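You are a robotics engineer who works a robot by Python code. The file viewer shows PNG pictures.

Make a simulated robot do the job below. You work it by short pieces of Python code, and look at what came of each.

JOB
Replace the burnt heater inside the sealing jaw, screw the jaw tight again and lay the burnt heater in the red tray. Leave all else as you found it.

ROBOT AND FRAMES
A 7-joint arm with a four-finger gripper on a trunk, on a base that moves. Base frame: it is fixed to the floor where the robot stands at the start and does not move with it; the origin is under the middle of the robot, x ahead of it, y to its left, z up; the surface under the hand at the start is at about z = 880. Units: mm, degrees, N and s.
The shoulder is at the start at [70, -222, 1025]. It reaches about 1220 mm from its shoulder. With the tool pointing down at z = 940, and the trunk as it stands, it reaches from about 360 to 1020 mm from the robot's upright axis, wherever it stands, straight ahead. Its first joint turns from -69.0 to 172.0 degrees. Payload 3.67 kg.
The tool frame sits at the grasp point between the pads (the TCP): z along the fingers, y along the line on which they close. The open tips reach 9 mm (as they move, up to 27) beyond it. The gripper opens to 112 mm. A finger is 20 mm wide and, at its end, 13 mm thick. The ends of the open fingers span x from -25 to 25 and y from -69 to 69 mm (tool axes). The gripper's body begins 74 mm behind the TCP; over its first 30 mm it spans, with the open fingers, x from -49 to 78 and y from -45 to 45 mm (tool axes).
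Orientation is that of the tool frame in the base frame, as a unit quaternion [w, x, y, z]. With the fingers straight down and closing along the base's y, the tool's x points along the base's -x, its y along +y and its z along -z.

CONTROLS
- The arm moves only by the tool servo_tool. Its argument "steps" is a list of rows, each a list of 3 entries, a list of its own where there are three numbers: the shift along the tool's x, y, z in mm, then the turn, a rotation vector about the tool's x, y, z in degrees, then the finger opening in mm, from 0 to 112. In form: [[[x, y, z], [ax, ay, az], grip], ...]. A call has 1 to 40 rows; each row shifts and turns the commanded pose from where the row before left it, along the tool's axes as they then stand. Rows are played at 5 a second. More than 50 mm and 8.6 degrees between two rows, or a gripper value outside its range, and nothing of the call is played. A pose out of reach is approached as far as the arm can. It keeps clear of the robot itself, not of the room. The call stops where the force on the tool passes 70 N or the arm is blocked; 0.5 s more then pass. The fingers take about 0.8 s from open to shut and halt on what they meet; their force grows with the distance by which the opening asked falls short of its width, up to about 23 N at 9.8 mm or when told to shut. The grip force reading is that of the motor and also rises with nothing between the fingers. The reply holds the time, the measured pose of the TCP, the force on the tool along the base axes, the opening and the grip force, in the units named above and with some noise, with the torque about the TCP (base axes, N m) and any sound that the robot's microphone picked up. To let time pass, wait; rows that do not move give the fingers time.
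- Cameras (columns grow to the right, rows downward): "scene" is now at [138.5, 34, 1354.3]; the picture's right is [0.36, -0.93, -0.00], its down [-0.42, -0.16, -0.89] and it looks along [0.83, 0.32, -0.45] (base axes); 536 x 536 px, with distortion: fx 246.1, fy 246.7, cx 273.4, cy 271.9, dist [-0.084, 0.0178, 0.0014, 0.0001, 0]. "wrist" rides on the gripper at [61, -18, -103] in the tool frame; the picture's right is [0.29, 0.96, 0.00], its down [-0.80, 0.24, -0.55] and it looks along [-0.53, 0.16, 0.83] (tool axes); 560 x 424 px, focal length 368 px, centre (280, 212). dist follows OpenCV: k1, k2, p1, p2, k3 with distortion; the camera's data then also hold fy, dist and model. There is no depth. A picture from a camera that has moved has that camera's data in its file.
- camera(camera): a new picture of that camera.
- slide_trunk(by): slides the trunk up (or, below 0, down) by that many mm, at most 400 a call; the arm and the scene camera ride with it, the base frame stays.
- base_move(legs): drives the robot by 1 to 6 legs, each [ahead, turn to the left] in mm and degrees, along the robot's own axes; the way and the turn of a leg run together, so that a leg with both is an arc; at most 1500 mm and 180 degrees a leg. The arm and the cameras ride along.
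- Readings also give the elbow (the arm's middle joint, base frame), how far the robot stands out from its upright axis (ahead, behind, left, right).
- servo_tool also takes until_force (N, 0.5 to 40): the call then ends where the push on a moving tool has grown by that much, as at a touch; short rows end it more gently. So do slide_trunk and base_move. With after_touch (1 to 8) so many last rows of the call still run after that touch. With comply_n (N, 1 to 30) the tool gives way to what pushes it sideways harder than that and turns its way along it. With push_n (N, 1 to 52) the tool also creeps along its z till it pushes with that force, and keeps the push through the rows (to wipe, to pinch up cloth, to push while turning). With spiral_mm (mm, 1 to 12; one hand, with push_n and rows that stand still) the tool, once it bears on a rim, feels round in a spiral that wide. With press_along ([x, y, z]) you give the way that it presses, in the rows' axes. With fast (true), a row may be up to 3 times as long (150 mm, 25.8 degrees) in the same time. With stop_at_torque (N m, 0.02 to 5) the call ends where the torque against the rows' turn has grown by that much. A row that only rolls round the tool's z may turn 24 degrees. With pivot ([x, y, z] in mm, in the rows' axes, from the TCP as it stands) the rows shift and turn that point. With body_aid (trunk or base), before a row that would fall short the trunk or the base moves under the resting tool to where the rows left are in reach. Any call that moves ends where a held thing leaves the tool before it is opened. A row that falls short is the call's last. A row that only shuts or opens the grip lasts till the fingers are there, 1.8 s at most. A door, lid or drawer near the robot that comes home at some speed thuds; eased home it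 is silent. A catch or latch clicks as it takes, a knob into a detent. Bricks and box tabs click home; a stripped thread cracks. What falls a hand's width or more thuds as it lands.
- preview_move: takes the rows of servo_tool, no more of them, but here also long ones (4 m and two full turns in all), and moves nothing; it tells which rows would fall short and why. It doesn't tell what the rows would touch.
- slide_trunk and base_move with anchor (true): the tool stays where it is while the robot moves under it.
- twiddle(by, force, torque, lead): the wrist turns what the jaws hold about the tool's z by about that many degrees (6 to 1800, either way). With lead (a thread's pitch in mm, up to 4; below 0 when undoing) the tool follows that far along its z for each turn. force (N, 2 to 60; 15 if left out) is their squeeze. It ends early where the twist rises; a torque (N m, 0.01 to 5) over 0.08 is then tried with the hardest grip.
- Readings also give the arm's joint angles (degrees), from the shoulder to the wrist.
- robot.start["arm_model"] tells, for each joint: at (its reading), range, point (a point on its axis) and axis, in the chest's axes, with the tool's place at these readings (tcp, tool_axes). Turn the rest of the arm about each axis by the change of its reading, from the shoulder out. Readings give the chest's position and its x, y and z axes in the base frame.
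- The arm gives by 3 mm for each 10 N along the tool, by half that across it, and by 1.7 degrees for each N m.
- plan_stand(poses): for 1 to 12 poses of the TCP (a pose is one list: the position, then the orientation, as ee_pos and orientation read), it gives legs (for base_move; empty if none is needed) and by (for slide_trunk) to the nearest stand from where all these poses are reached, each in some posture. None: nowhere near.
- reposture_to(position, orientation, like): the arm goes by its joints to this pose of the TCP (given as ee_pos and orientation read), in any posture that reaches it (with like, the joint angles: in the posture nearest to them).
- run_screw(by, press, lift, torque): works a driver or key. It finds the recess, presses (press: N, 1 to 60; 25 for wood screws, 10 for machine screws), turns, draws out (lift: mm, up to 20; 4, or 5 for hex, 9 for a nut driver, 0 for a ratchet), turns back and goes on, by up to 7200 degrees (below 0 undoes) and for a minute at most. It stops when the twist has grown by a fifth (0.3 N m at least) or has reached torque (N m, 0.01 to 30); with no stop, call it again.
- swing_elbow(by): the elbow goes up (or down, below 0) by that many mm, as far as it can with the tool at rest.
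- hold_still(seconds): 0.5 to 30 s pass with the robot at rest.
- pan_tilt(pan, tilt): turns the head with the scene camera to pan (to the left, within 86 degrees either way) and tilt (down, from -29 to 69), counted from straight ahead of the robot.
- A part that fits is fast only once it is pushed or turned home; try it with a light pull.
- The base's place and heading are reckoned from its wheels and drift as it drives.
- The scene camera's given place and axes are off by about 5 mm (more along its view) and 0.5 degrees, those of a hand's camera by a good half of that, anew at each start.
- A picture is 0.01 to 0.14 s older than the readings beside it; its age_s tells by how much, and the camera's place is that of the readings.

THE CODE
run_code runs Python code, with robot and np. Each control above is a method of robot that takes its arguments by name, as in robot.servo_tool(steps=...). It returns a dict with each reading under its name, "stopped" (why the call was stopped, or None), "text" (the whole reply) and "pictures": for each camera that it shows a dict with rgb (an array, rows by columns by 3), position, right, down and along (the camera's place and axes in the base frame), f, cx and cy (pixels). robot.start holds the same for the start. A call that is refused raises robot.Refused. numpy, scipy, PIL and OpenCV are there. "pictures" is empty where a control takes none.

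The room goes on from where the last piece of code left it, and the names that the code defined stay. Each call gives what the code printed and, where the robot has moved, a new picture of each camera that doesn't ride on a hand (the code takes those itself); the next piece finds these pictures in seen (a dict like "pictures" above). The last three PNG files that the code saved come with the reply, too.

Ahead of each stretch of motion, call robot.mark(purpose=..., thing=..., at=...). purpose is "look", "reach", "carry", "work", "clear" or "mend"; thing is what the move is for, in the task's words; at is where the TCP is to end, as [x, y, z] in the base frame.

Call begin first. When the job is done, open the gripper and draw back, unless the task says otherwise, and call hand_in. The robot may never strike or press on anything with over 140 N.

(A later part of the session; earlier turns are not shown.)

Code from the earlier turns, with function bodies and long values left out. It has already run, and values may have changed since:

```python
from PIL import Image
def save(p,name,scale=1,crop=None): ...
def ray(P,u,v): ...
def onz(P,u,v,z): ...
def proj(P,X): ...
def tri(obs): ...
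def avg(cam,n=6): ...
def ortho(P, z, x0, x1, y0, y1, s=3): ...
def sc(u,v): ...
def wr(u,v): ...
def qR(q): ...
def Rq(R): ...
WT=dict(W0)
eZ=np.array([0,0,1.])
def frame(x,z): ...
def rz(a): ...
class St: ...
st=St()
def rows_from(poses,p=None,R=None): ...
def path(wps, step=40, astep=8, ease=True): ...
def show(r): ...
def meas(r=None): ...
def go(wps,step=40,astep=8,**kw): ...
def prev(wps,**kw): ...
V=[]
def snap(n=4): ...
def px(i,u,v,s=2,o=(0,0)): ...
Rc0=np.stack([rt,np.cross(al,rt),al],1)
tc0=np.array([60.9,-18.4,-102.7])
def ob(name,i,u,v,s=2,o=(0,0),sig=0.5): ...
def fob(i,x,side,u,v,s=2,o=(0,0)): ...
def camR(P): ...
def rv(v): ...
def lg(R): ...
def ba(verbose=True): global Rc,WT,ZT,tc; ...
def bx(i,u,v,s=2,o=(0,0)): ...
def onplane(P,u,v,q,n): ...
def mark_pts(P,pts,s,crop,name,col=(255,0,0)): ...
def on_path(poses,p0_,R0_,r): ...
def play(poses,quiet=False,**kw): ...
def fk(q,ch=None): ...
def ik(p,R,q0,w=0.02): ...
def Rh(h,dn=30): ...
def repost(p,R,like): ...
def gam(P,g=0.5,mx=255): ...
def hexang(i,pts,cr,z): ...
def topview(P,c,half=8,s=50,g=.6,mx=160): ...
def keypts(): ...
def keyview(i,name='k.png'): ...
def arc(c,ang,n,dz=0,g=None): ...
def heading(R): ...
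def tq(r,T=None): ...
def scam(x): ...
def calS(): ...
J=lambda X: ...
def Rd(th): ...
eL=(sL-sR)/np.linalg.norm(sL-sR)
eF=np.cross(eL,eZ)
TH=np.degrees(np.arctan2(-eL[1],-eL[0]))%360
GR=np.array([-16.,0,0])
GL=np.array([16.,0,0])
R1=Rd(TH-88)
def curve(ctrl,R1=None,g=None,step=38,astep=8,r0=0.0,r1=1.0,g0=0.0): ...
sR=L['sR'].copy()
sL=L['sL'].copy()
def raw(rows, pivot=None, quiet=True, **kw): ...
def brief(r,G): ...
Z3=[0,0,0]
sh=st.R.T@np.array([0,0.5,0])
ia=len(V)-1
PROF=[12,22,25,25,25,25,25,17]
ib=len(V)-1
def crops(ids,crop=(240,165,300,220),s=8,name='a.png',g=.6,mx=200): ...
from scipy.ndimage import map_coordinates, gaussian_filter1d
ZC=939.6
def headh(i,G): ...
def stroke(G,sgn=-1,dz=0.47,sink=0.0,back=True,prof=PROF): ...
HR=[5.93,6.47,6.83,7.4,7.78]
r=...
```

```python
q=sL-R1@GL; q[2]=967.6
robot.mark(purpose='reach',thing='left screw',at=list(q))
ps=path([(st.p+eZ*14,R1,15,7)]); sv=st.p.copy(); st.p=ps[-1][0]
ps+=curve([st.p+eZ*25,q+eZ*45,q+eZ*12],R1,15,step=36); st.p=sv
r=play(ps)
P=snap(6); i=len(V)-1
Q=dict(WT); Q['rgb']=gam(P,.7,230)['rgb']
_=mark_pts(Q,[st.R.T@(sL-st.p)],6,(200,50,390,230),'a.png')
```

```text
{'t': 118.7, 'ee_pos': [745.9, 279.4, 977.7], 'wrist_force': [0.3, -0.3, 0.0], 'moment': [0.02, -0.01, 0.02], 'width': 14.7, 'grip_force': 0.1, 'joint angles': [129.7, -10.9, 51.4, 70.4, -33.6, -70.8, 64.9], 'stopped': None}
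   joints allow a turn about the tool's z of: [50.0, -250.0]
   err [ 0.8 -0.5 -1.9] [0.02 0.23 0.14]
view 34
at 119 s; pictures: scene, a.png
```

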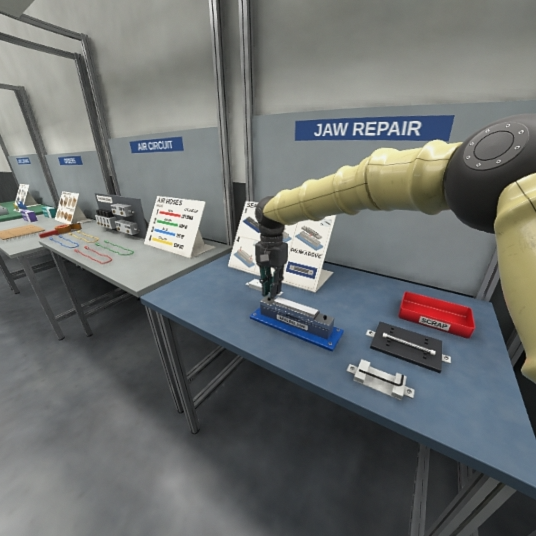

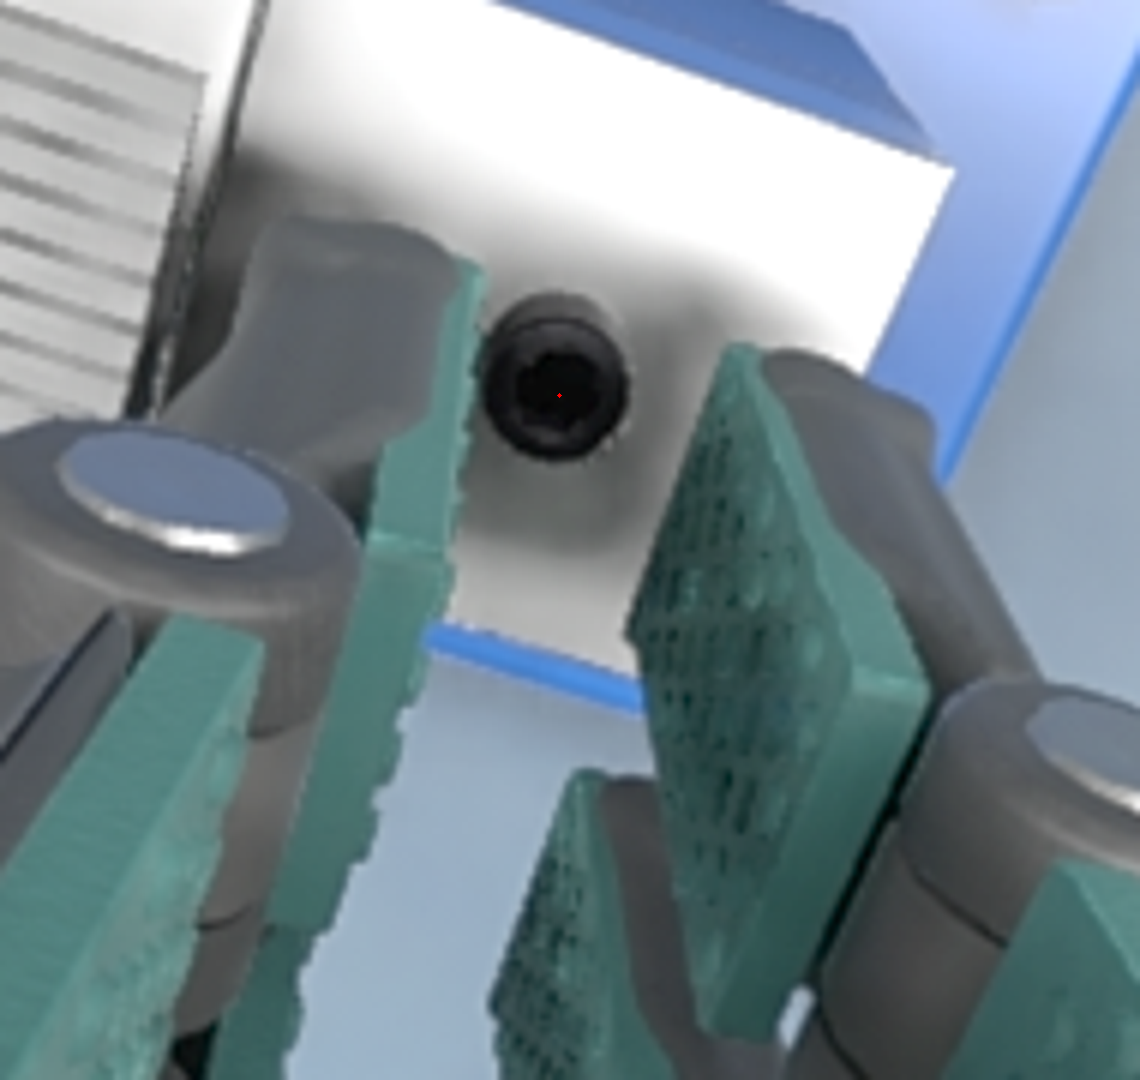

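```python
q=st.p.copy(); q[2]=968.0; q[0]-=0.3
r=go([(q,R1,15,3)],until_force=3)
print(robot.preview_move(steps=rows_from(arc(sL,176,22)))['text'])
P=snap(3); HL=[headh(len(V)-1,GL)]; print(HL)
robot.mark(purpose='work',thing='left screw: spin it out with the fingers',at=list(st.p))
if not r['stopped']:
  for k in range(3):
    r,hh=stroke(GL,sink=0.4 if k>0 else 0)
    if r['stopped'] or np.linalg.norm(r['wrist_force'])>10: break
    HL.append(hh)
print(r['elbow'],r['joint angles'])
crops([35,len(V)-2,len(V)-1],crop=(265,95,325,155))
```

```text
{'t': 120.0, 'ee_pos': [745.9, 280.2, 966.8], 'wrist_force': [0.0, 0.4, -0.8], 'moment': [0.0, 0.01, -0.01], 'width': 14.7, 'grip_force': 0.1, 'joint angles': [129.3, -11.1, 50.9, 71.0, -33.7, -69.6, 65.1], 'stopped': None}
   joints allow a turn about the tool's z of: [50.0, -250.0]
   err [ 1.1  0.3 -1.2] [0.12 0.11 0.25]
every row is in reach
view 35
[(np.float64(17.36), np.float64(15.95))]
t 122.5 th 348 pivot [728.1 282.9 968.7] cmd [729.  282.3 968.5] F [-2.4 -0.5  0.2] Mz -0.03 w 10.4 22.6 []
view 36
    head 15.11 16.0 [-1.1, 0.0, -0.3]
t 128.2 th 348 pivot [730.8 282.6 969.1] cmd [729.  282.3 968.9] F [ 5.6  1.9 -0.3] Mz -0.04 w 8.7 22.4 []
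view 37
    head 16.85 16.1 [-0.1, -0.2, -0.1]
t 134.2 th 347 pivot [728.7 282.4 970.4] cmd [729.  282.3 969. ] F [ 0.9  1.5 -1.3] Mz 0.01 w 8.6 23.2 []
view 38
    head 16.23 16.1 [0.1, -0.1, -0.4]
[550.0, -165.6, 1225.5] [113.5, -2.2, 77.8, 75.4, -63.8, -84.1, -93.6]
at 137 s; pictures: scene, a.png
```

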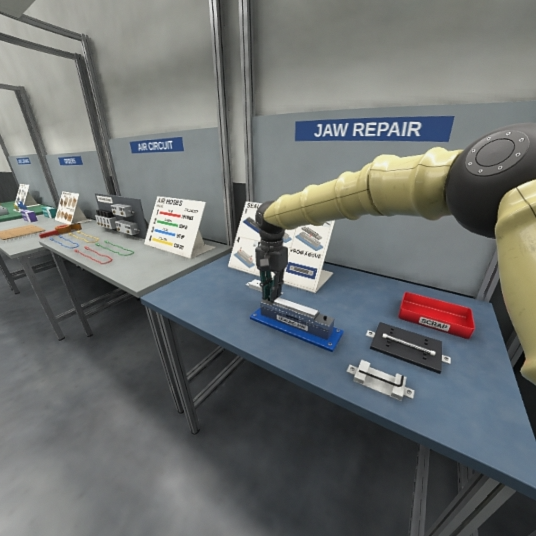

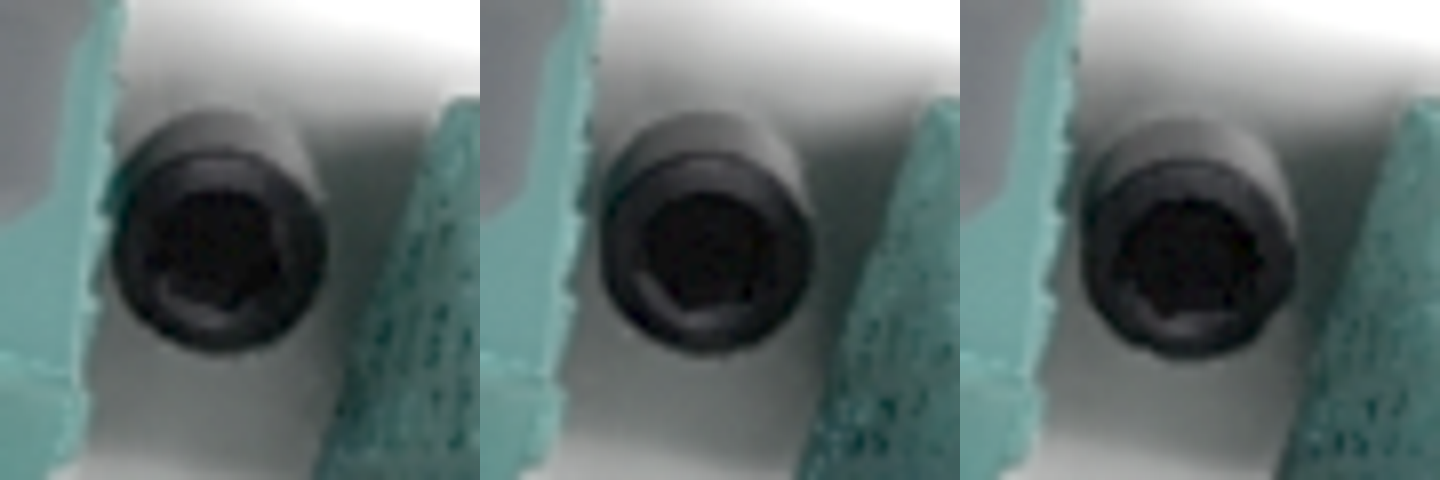

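```python
def headh(i,G):
    P=V[i]; zt=P['cp'][2]-ZC; xs=np.arange(G[0]+2,G[0]-27,-0.05)
    prof=[]
    for y in(0.5,1.0,1.5):
        uv=proj(WT,np.stack([xs,np.full_like(xs,y),np.full_like(xs,zt)],1))
        prof.append(np.stack([map_coordinates(P['rgb'][:,:,c].astype(float),[uv[:,1],uv[:,0]],order=1) for c in range(3)],1))
    prof=np.mean(prof,0); lum=prof.mean(1)
    gl=gaussian_filter1d(np.minimum(lum,75),6,order=1); m=np.where((xs<G[0]-5)&(xs>G[0]-15))[0]; k=m[np.argmax(gl[m])]
    bl=gaussian_filter1d(prof[:,2]-prof[:,0],8,order=1); m=np.where(xs<G[0]-16)[0]; e=m[np.argmax(bl[m])]
    xc=xs[e]+20; xh=xc-4.8
    zh=tc[2]+(zt-tc[2])*(xh-tc[0])/(xs[k]-tc[0])
    return round(float(zt-zh),2),round(float(xc),2)
print([headh(i,GR)[0] for i in [20]+list(range(23,34))])
HL=[headh(i,GL)[0] for i in range(35,39)]; print(HL)
if HL[-1]-HL[0]>0.8:
  for k in range(6):
    r,hh=stroke(GL,sink=0.4 if k<1 else 0)
    if r['stopped'] or np.linalg.norm(r['wrist_force'])>10: break
    HL.append(hh)
print(HL)
crops([len(V)-3,len(V)-2,len(V)-1],crop=(265,95,325,155)); save(V[-1],'w.png',2)
```

```text
[5.71, 6.17, 6.46, 7.1, 7.48, 8.02, 8.39, 8.93, 9.39, 9.58, 9.9, 9.37]
[6.01, 6.66, 6.92, 7.54]
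t 139.3 th 347 pivot [729.5 283.  969.9] cmd [729.  282.3 969.1] F [2.  1.7 0.3] Mz -0.01 w 8.8 23.1 []
view 39
    head 7.75 15.85 [0.2, -0.3, -0.7]
t 144.8 th 347 pivot [729.6 282.6 970.1] cmd [729.  282.3 969.2] F [-0.9 -5.5 -0.1] Mz 0.03 w 8.7 23.3 []
view 40
    head 8.16 15.95 [-0.3, -0.4, 0.2]
t 150.9 th 347 pivot [728.5 283.5 971.2] cmd [729.  282.3 969.6] F [-1.1  0.4  0.6] Mz -0.05 w 8.7 23.2 []
view 41
    head 8.63 15.7 [-0.9, 0.1, -0.1]
t 155.9 th 347 pivot [729.7 283.3 970.4] cmd [729.  282.3 970.1] F [ 0.6 -1.3  0.8] Mz -0.03 w 8.9 22.3 []
view 42
    head 9.62 15.7 [0.5, 0.9, 0.3]
t 161.0 th 347 pivot [729.7 282.3 971.9] cmd [729.  282.3 970.6] F [ 3.  -1.2 -0.3] Mz 0.01 w 9.0 23.2 []
view 43
    head 9.54 15.7 [0.1, 0.9, 0.8]
t 166.0 th 347 pivot [730.  282.6 972.5] cmd [729.  282.3 971. ] F [-0.7 -2.4  0.3] Mz 0.02 w 8.7 22.5 []
view 44
    head 9.82 15.75 [0.4, -0.7, 0.6]
[6.01, 6.66, 6.92, 7.54, 7.75, 8.16, 8.63, 9.62, 9.54, 9.82]
at 169 s; pictures: scene, a.png, w.png
```

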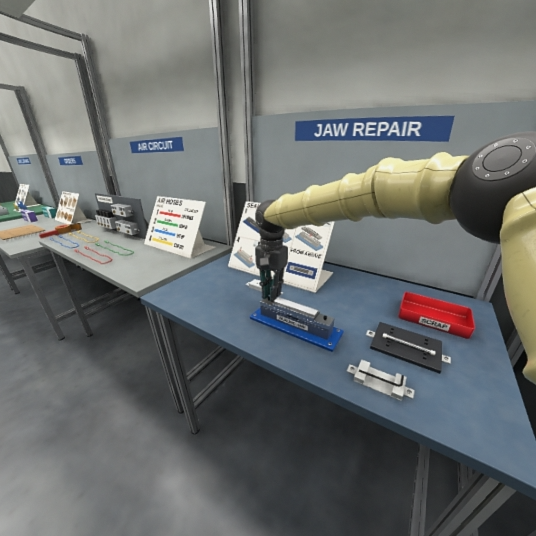

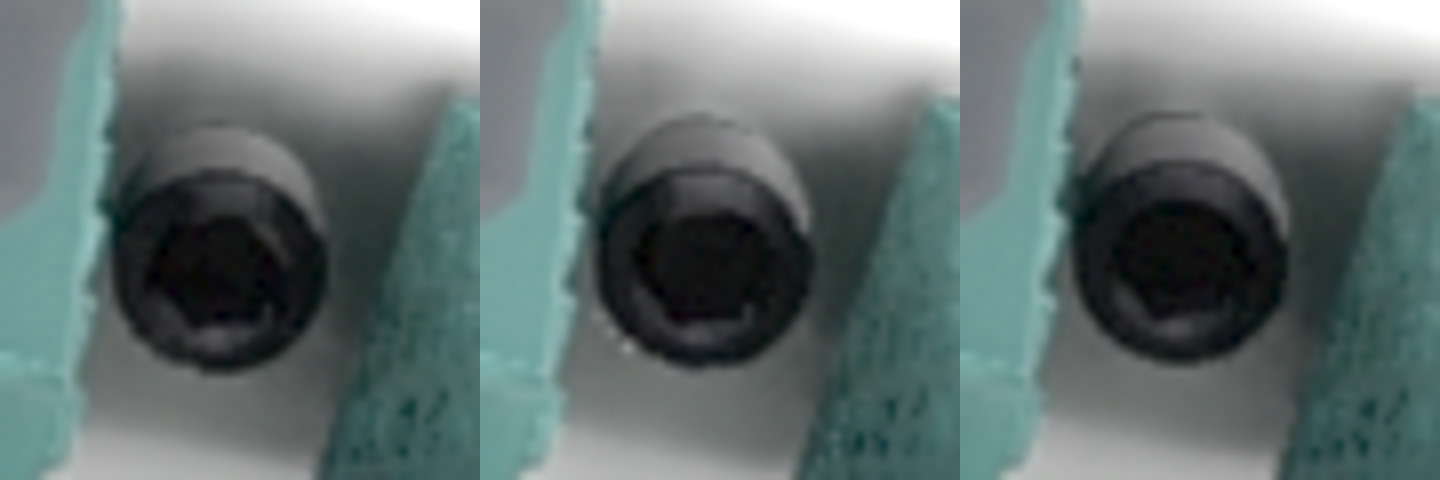

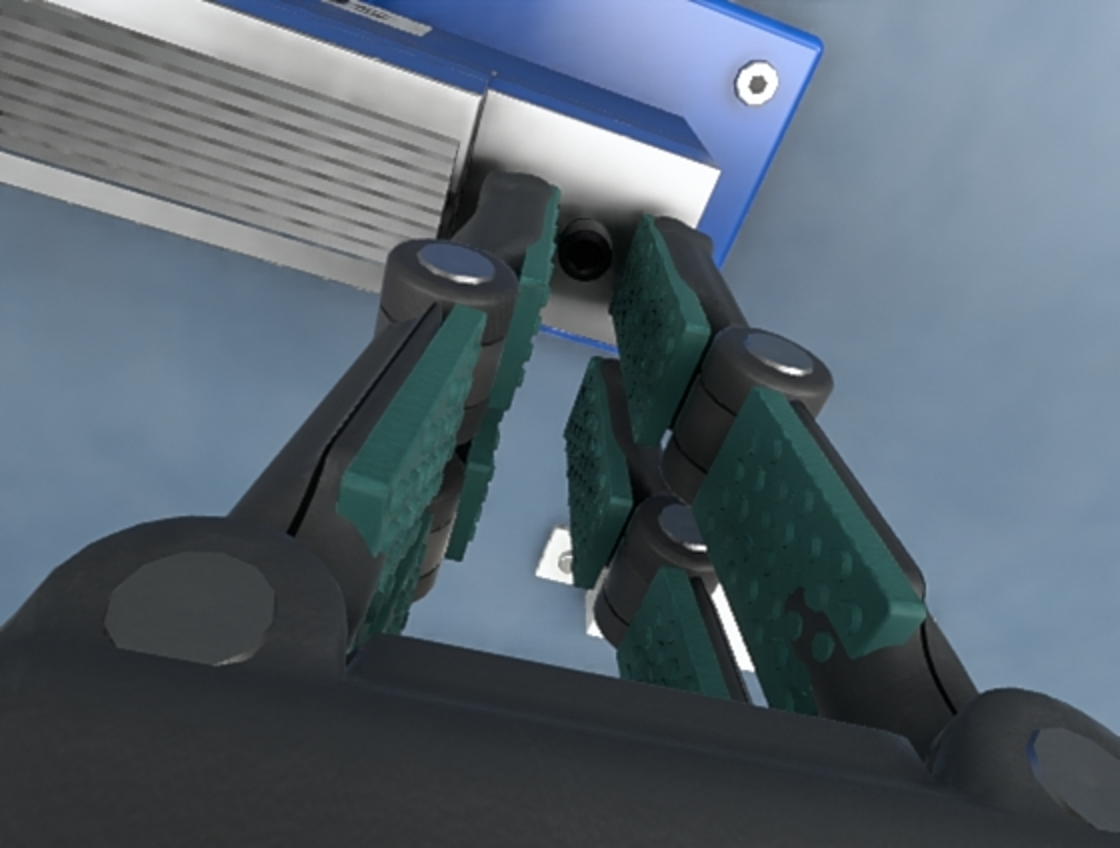

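```python
r,_=stroke(GL,dz=0.3,back=False,prof=[13,25,25,25])
zb=st.p[2]
r=play([(st.p+eZ*k,st.R,0) for k in(1,2,3,3,3)],quiet=True); brief(r,GL)
P=snap(3); print(headh(len(V)-1,GL)); save(gam(P,.7,230),'a.png',6,(200,50,390,230))
```

```text
t 170.5 th 259 pivot [728.9 282.3 973.3] cmd [729.  282.3 971.3] F [ 1.2 -1.7  1. ] Mz -0.01 w 8.9 22.8 []
t 171.6 th 259 pivot [728.7 282.8 975.2] cmd [729.  282.3 974.3] F [-0.1 -0.2  0. ] Mz -0.01 w 8.9 22.3 []
view 45
(12.86, 17.4)
at 172 s; pictures: scene, a.png
```

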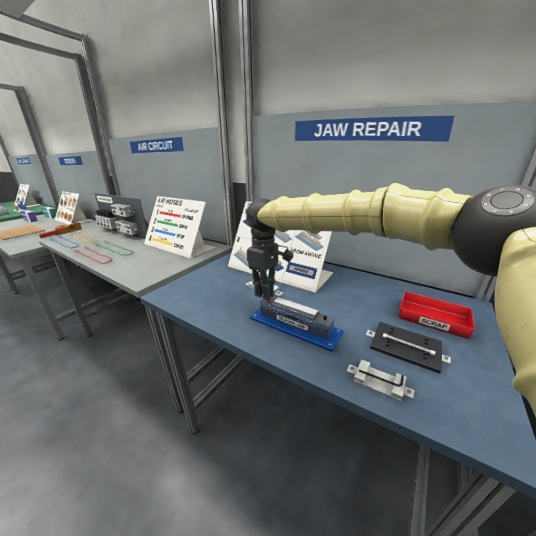

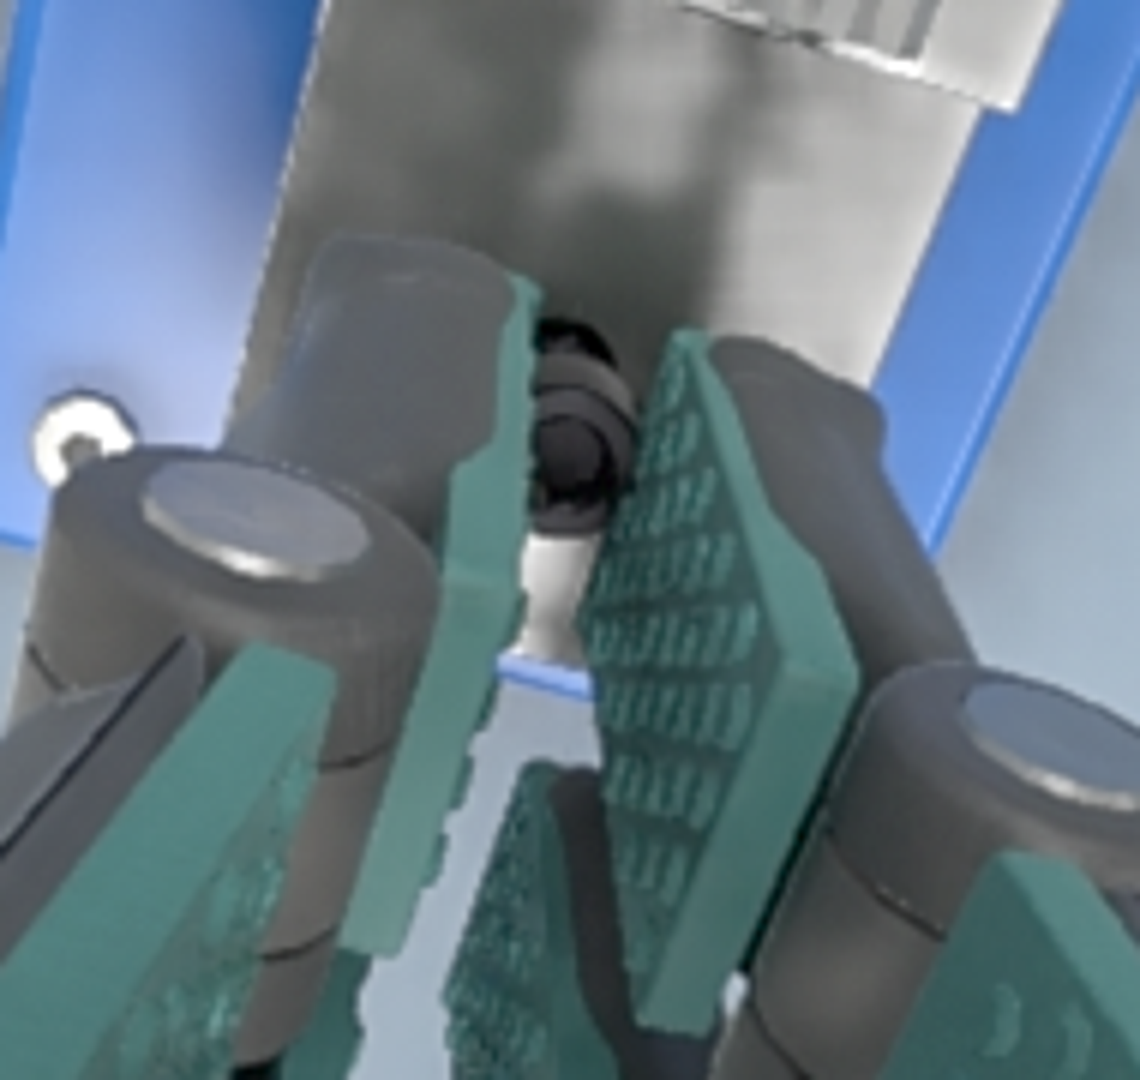

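```python
robot.mark(purpose='clear',thing='left screw',at=list(st.p+eZ*15))
q=st.p.copy(); Rc_=Rd(TH)
r=play([(q-eZ*2,st.R,0),(q-eZ*3,st.R,0),(q-eZ*3,st.R,15),(q,st.R,15),(q+eZ*7,st.R,15),(q+eZ*15,st.R,15)],quiet=True)
mid=(sR+sL)/2; capP=np.array([mid[0],mid[1],958.])
robot.mark(purpose='reach',thing='cap of the sealing jaw',at=list(capP))
r=play(curve([st.p+eZ*25,capP+eZ*60,capP+eZ*38],Rc_,60,step=25,g0=.15))
P=snap(6); save(P,'w.png',2); s=avg('scene',6); save(s,'s.png',8,(235,265,355,360))
```

```text
{'t': 175.2, 'ee_pos': [712.3, 194.5, 997.6], 'wrist_force': [0.8, -0.4, -0.1], 'moment': [-0.02, -0.01, -0.01], 'width': 59.6, 'grip_force': 0.1, 'joint angles': [122.9, 5.5, 68.6, 84.7, -54.9, -78.0, -10.0], 'stopped': None}
   joints allow a turn about the tool's z of: [190.0, -170.0]
   err [-0.2  0.7  1.6] [ 0.16 -0.02 -0.13]
view 46
at 175 s; pictures: scene, w.png, s.png
```

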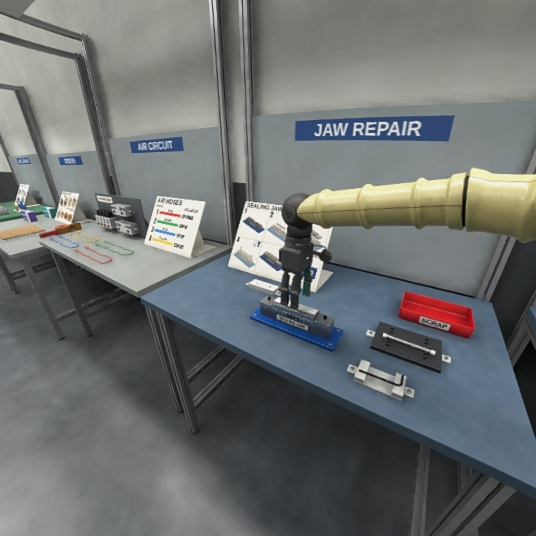

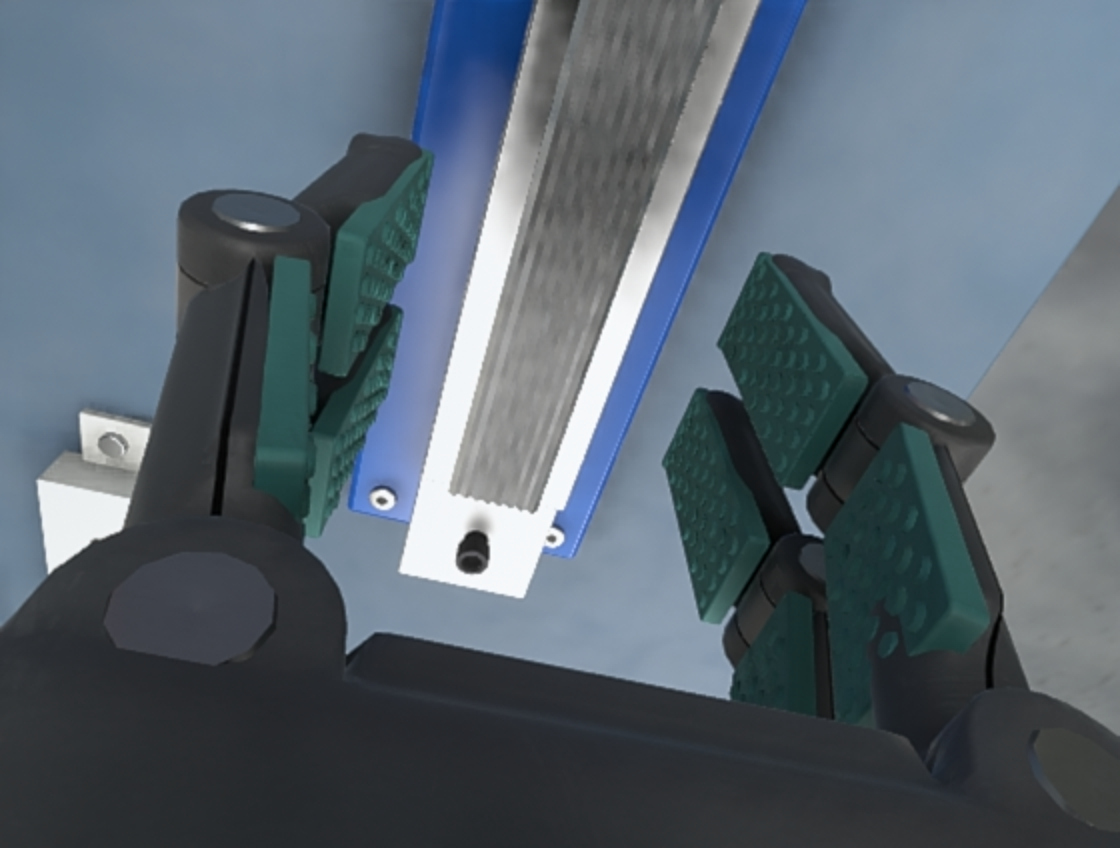

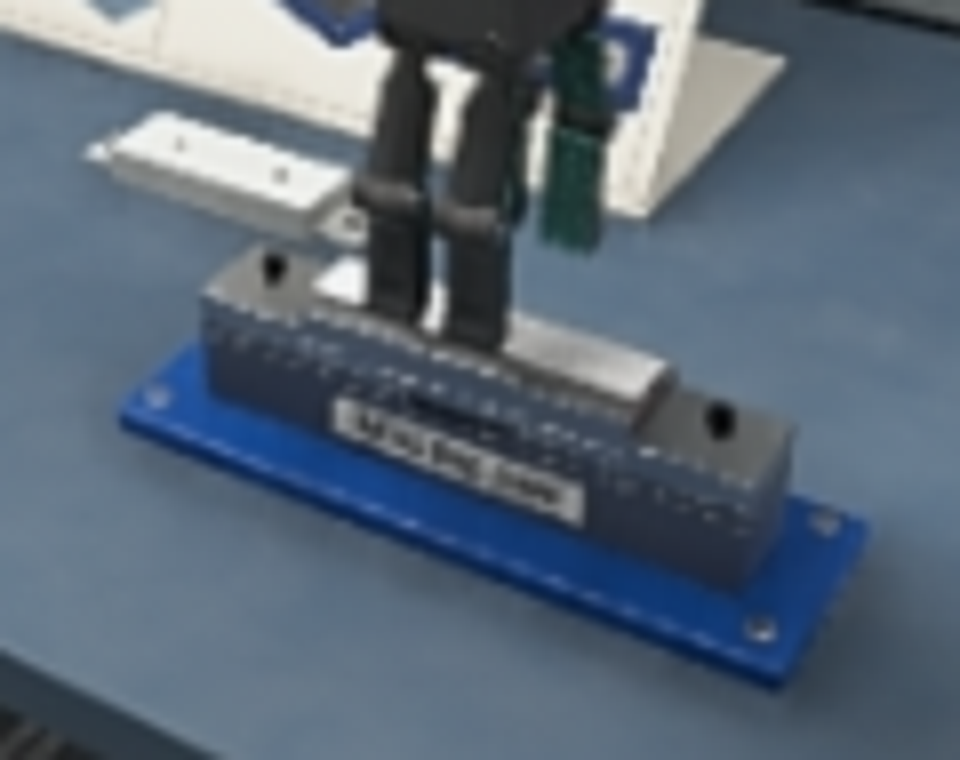

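```python
capP[2]=957.0; capP[1]-=0.5
r=play(curve([capP],Rc_,52,step=14)+[(capP,Rc_,0)]*3)
CAPPICK=(st.p.copy(),st.R.copy(),meas()); P=snap(8); iCap=len(V)-1; save(P,'w.png',2)
robot.mark(purpose='carry',thing='cap of the sealing jaw',at=list(capP+eF*92-eZ*48))
r=play([(capP+eZ*k,Rc_,0) for k in(1.5,3,5,7,9,12,12,12)],until_force=22)
P=snap(4); save(P,'w2.png',2); s=avg('scene',6); save(s,'s.png',8,(235,265,355,360))
```

```text
{'t': 177.2, 'ee_pos': [712.0, 192.2, 957.9], 'wrist_force': [-0.7, -3.4, 1.9], 'moment': [-0.14, 0.19, 0.05], 'width': 40.0, 'grip_force': 22.8, 'joint angles': [121.1, 5.5, 67.1, 86.4, -56.7, -75.1, -9.1], 'stopped': None}
   mean force: [0.29, -2.1, 0.96] | joints allow a turn about the tool's z of: [190.0, -170.0]
   err [-0.5 -1.1  0.9] [ 0.07 -0.09 -0.13]
view 47
{'t': 179.4, 'ee_pos': [711.2, 194.7, 968.0], 'wrist_force': [0.2, 0.5, -10.9], 'moment': [-0.02, -0.01, -0.01], 'width': 40.0, 'grip_force': 22.5, 'joint angles': [121.9, 5.4, 67.3, 86.0, -55.8, -75.8, -9.5], 'stopped': None}
   mean force: [-0.05, -0.04, -11.37] | joints allow a turn about the tool's z of: [190.0, -170.0]
   err [-1.3  1.4 -1. ] [ 0.09  0.07 -0.13]
view 48
at 179 s; pictures: scene, w.png, w2.png, s.png
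```

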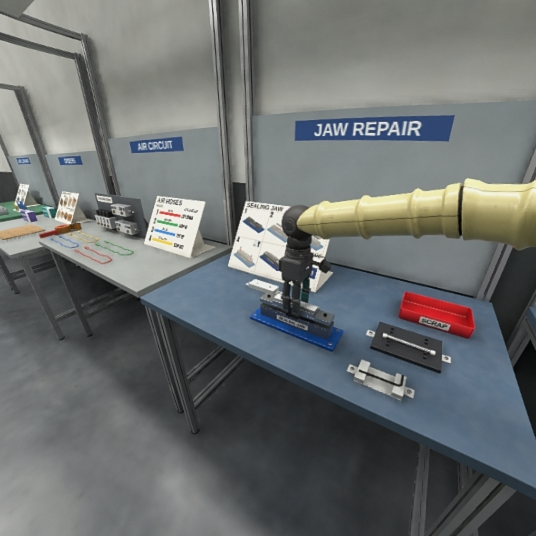

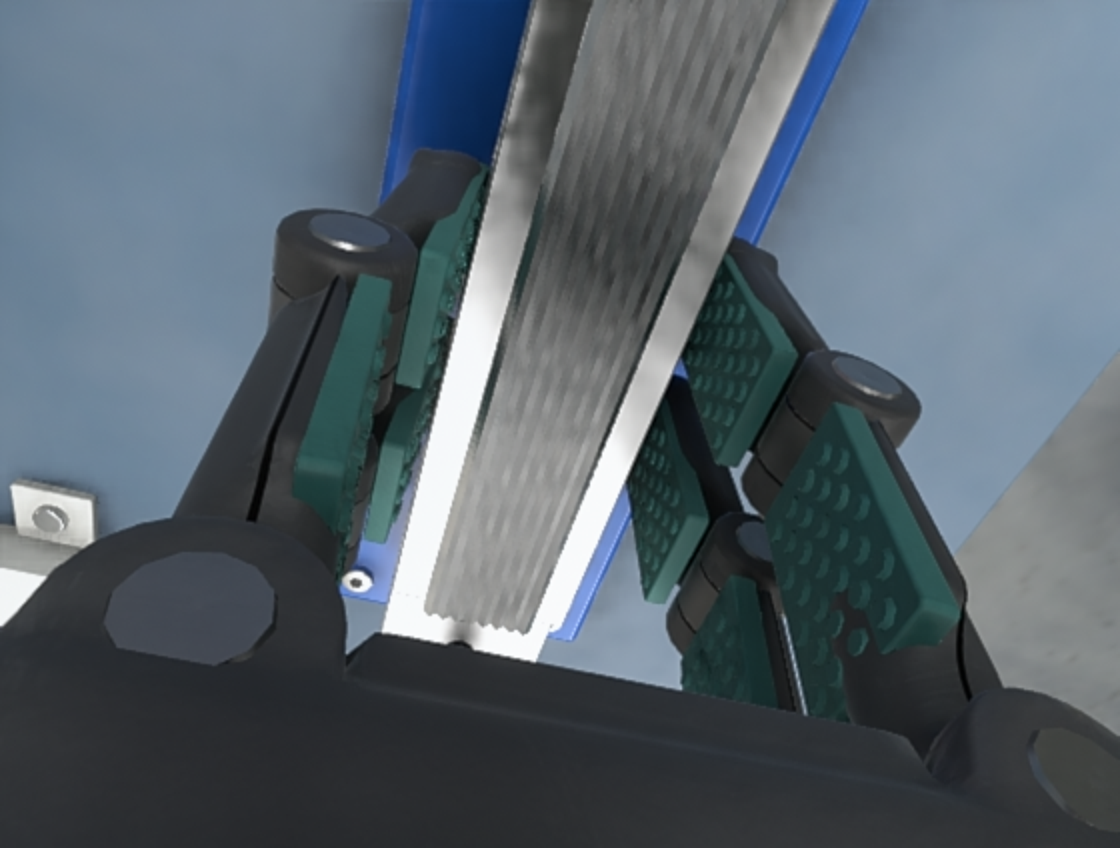

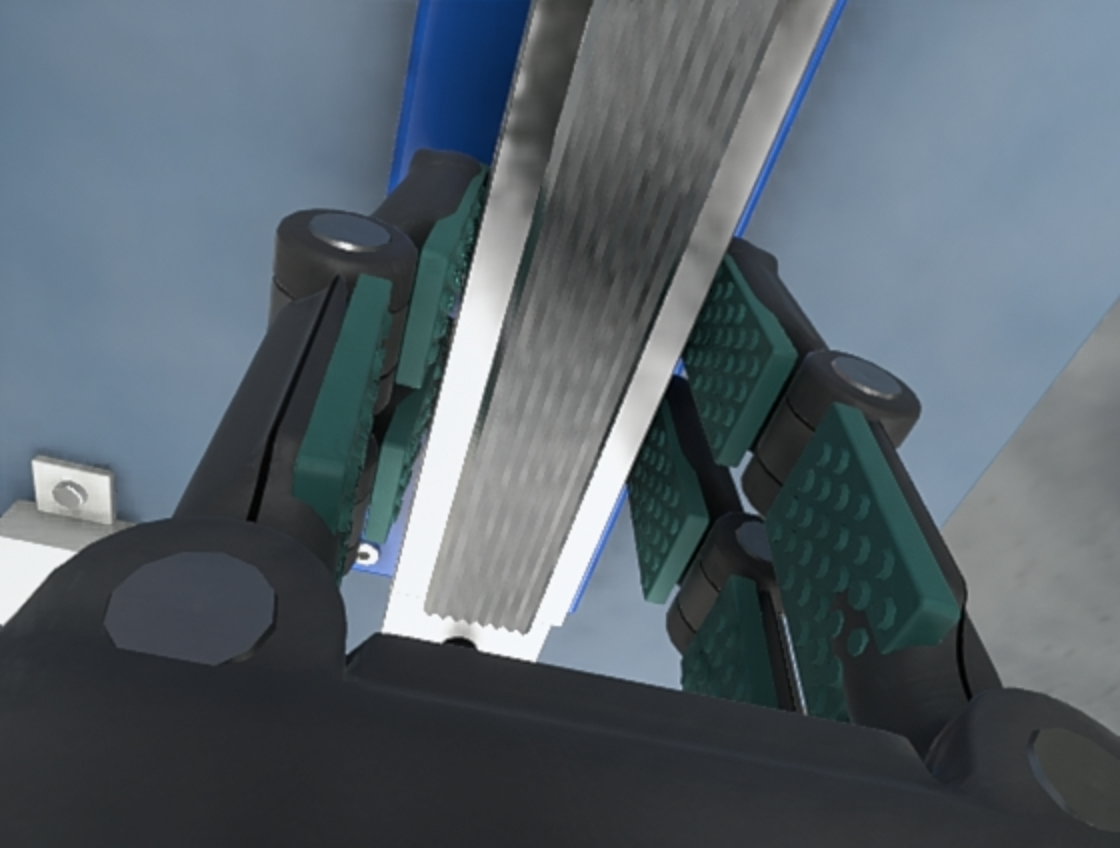

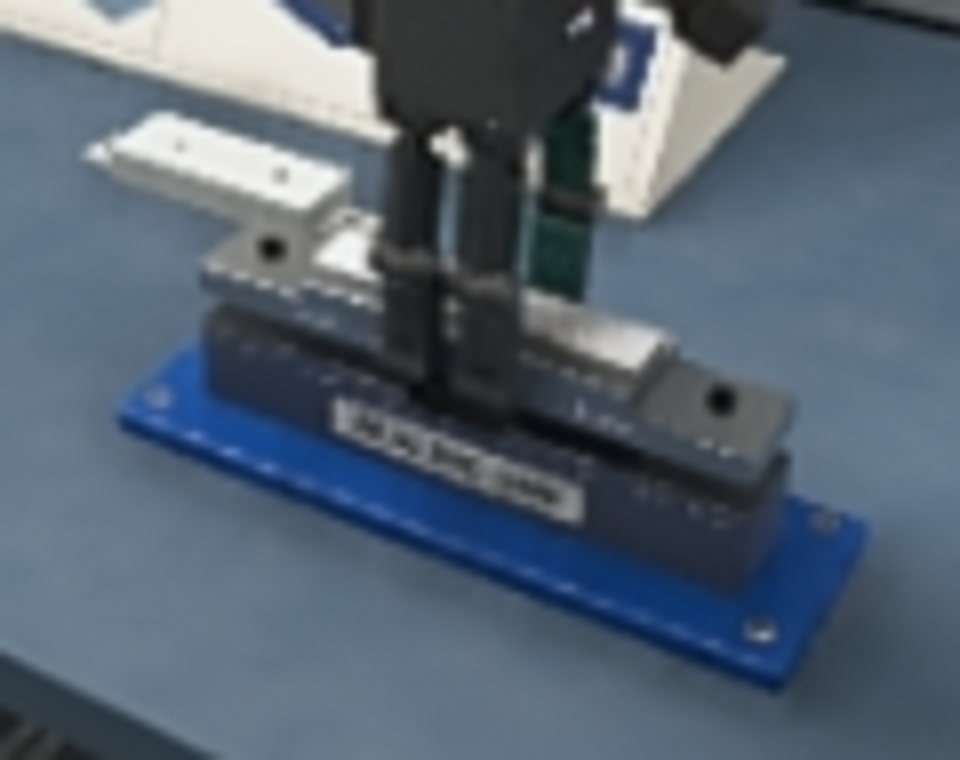

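```python
park=capP+eF*92-eL*10; park[2]=910
r=play(curve([st.p+eZ*45,park+eZ*125,park+eZ*14],Rc_,0,step=20))
P=snap(4); save(P,'w.png',2)
r=go([(park-eZ*6,Rc_,0,2.5)],until_force=8)
s=avg('scene',6); save(s,'s.png',8,(235,265,355,360))
```

```text
{'t': 182.5, 'ee_pos': [801.4, 166.2, 923.6], 'wrist_force': [0.5, -0.5, -11.7], 'moment': [0.02, 0.05, 0.0], 'width': 40.0, 'grip_force': 22.8, 'joint angles': [115.8, 4.8, 64.9, 75.6, -58.6, -76.6, -18.0], 'stopped': None}
   joints allow a turn about the tool's z of: [210.0, -160.0]
   err [ 0.3 -0.1 -0.4] [ 0.09  0.07 -0.13]
view 49
{'t': 184.9, 'ee_pos': [801.7, 166.2, 909.6], 'wrist_force': [-0.5, 0.3, -10.4], 'moment': [0.01, -0.05, 0.0], 'width': 40.0, 'grip_force': 22.9, 'joint angles': [115.3, 4.6, 64.0, 75.9, -58.7, -75.4, -17.9], 'stopped': "stopped in row 8: the force on the tool changed by as much as was asked; the commanded pose now lies on the row's line, as far along as the tool got"}
   joints allow a turn about the tool's z of: [210.0, -160.0] | stopped in row 8: the force on the tool changed by as much as was asked; the commanded pose now lies on the row's line, as far along as the tool got
   err [ 0.6 -0.1  5.6] [ 0.09  0.07 -0.13]
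at 185 s; pictures: scene, w.png, s.png
```

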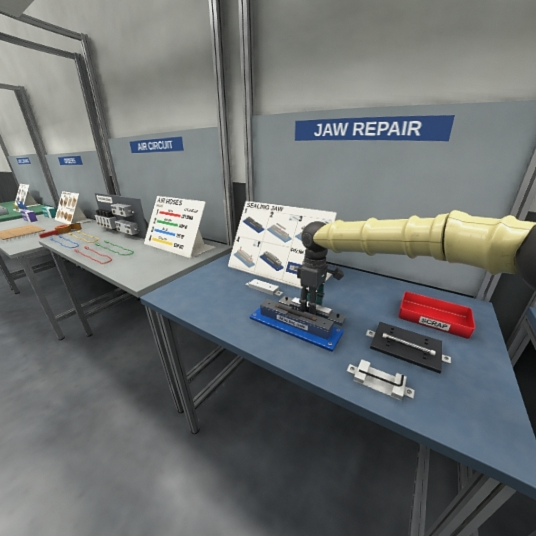

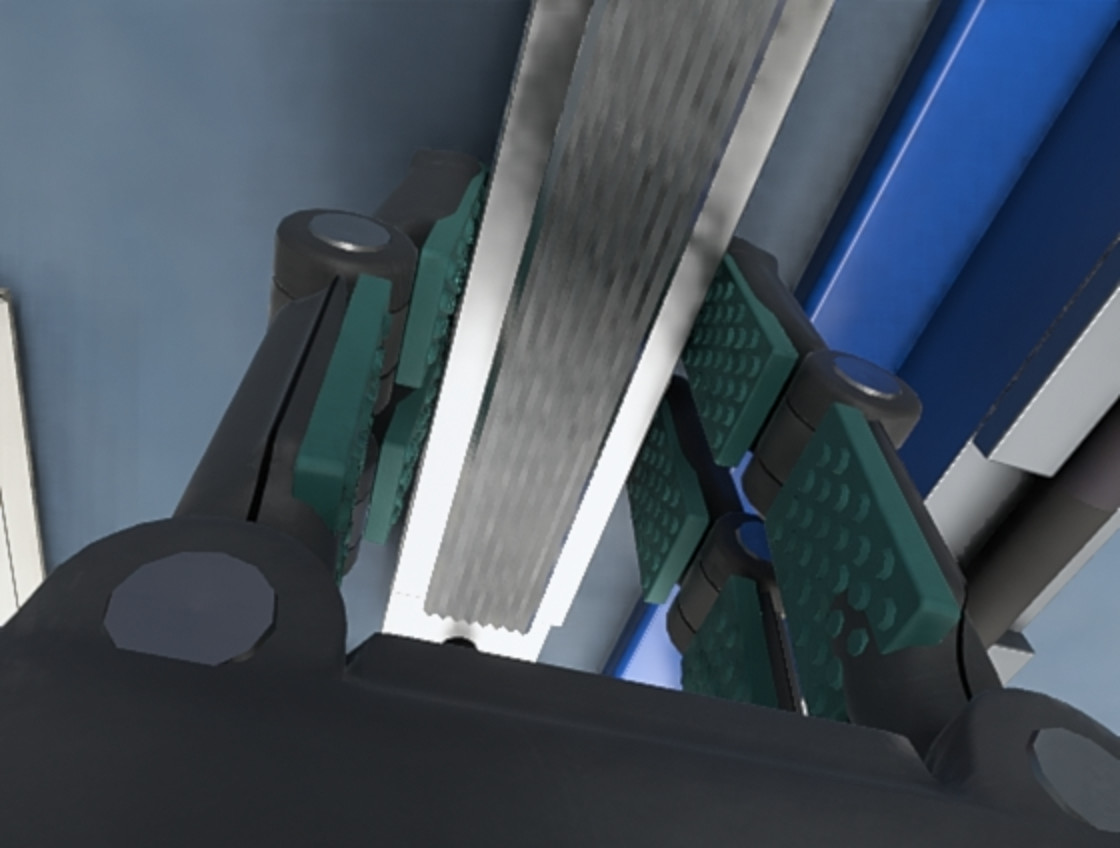

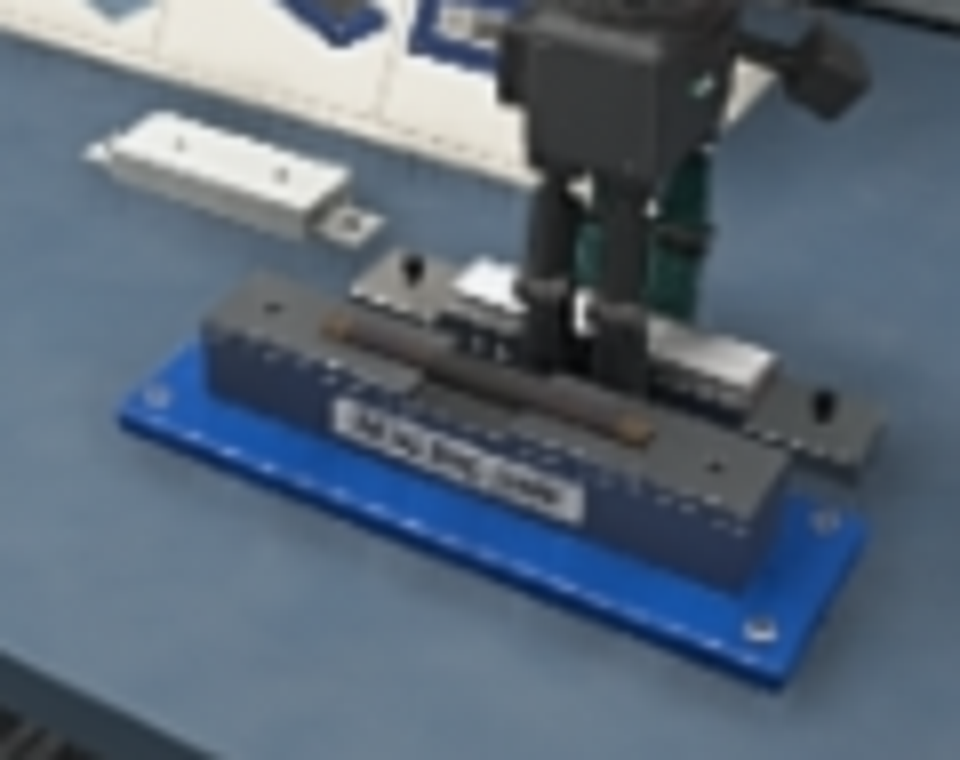

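```python
robot.mark(purpose='clear',thing='cap of the sealing jaw',at=list(st.p+eZ*40))
q=st.p-eZ*0.8
r=play([(q,Rc_,0),(q,Rc_,52),(q,Rc_,52)]); CAPPARK=(st.p.copy(),meas()); P=snap(6); iPark=len(V)-1
hp=np.array([mid[0],mid[1],948.])
robot.mark(purpose='reach',thing='burnt heater',at=list(hp))
r=play(curve([st.p+eZ*110,hp+eZ*75+eF*30,hp+eZ*52],Rc_,52,step=28))
P=snap(8); iH=len(V)-1; save(P,'w.png',2)
def camv(i,use='avg'):
    P=V[i]; R2=camR(P)@Rc0.T; p2=P['position']-R2@tc0; p=(P['p']+p2)/2; R=rv(lg(R2@P['R'].T)/2)@P['R']; C=R@Rc
    return dict(rgb=P['rgb'],position=p+R@tc,right=C[:,0],down=C[:,1],along=C[:,2],f=368.1,cx=279.5,cy=211.5,p=p,R=R)
def jortho(P,z,f0,f1,l0,l1,s=5):
    Q=dict(P); M=np.stack([eF,eL,eZ]); o=np.array([sR[0],sR[1],0]); Q['position']=M@(P['position']-o)
    for k in('right','down','along'): Q[k]=M@P[k]
    return ortho(Q,z,f0,f1,l0,l1,s)
save(jortho(camv(iH),927.5,-50,50,-10,215,5),'o.png')
```

```text
{'t': 186.5, 'ee_pos': [801.3, 167.7, 909.4], 'wrist_force': [0.3, 0.1, 0.8], 'moment': [0.0, -0.02, 0.01], 'width': 52.2, 'grip_force': 0.2, 'joint angles': [115.2, 4.6, 63.9, 76.0, -58.7, -75.2, -17.8], 'stopped': None}
   mean force: [0.08, -0.21, 0.13] | joints allow a turn about the tool's z of: [210.0, -160.0]
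   err [0.2 1.4 0.6] [ 0.09  0.07 -0.13]
view 50
{'t': 188.5, 'ee_pos': [711.1, 193.4, 1000.2], 'wrist_force': [1.6, -0.2, 0.2], 'moment': [0.0, 0.01, 0.0], 'width': 52.2, 'grip_force': 0.1, 'joint angles': [123.3, 5.4, 68.3, 84.6, -54.5, -77.9, -10.3], 'stopped': None}
   joints allow a turn about the tool's z of: [190.0, -170.0]
   err [-1.4 -0.4  0.2] [ 0.07 -0.09 -0.13]
view 51
at 188 s; pictures: scene, w.png, o.png
```

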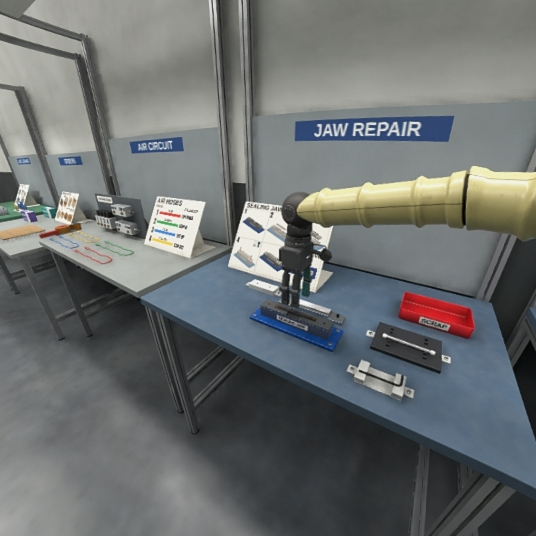

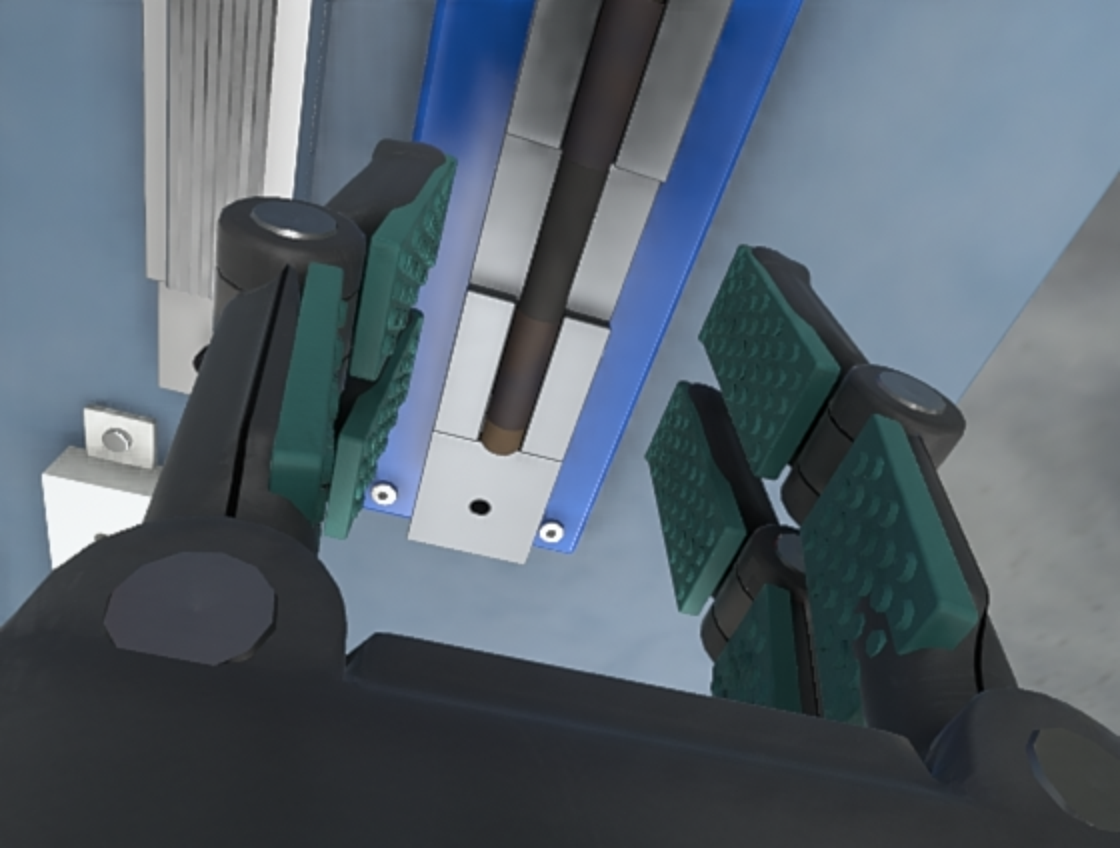

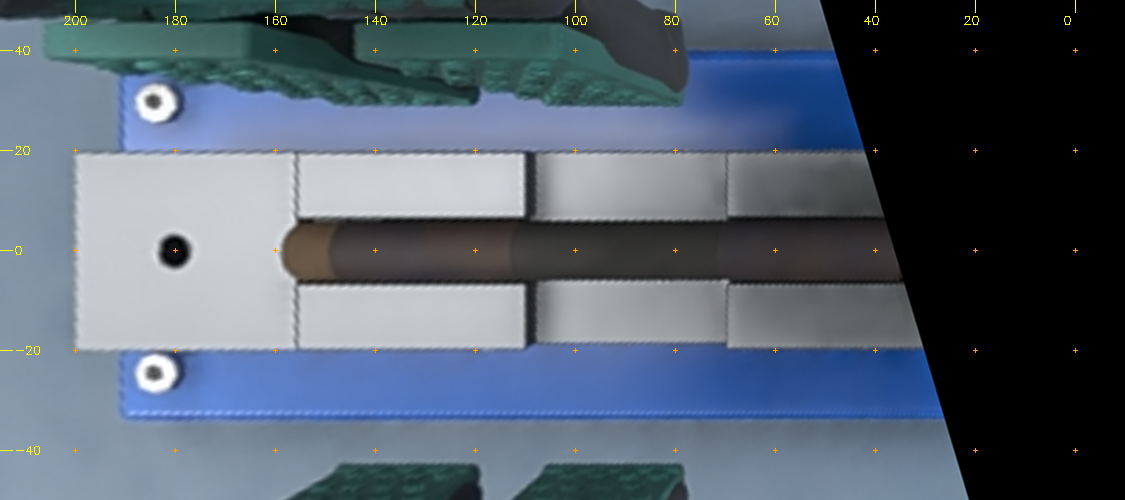

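```python
def JP(f,l,z): return np.array([sR[0],sR[1],0])+eF*f+eL*l+eZ*z
print('notch floor',J(onplane(camv(iH),590/2,318/2,JP(0,110,0),eL)), J(onplane(camv(49),975/2,440/2,JP(20,0,0),eF)),J(onplane(camv(49),989/2,458/2,JP(20,0,0),eF)))
al_=np.radians(7.5)
def Rt(e): return frame(-e*np.cos(al_)-eZ*np.sin(al_),-eZ*np.cos(al_)+e*np.sin(al_))
RH=Rt(eL); CORN=np.array([25,0,26.8])
hp=JP(0,72.8,923.5)-RH@CORN; print(hp,J(hp))
r=play(curve([hp+eZ*13],RH,18,step=14))
P=snap(6); save(P,'w.png',2); Pv=camv(len(V)-1); save(jortho(Pv,927.5,-50,50,-10,215,5),'o.png'); print(J(Pv['p']+Pv['R']@CORN))
```

```text
notch floor [-14.1 110.  924.4] [ 20.   68.9 922.3] [ 20.   69.  927.6]
[713.29606251 197.74614575 953.33387708] [ -0.   94.1 953.3]
{'t': 189.8, 'ee_pos': [713.9, 198.2, 965.8], 'wrist_force': [0.4, -0.3, 0.3], 'moment': [-0.01, 0.01, -0.01], 'width': 17.8, 'grip_force': 0.1, 'joint angles': [121.3, 8.2, 67.9, 89.1, -56.6, -68.6, -9.0], 'stopped': None}
   joints allow a turn about the tool's z of: [210.0, -170.0]
   err [ 0.6  0.5 -0.5] [-0.18 -0.09 -0.08]
view 52
[4.000e-01 7.270e+01 9.361e+02]
at 190 s; pictures: scene, w.png, o.png
```

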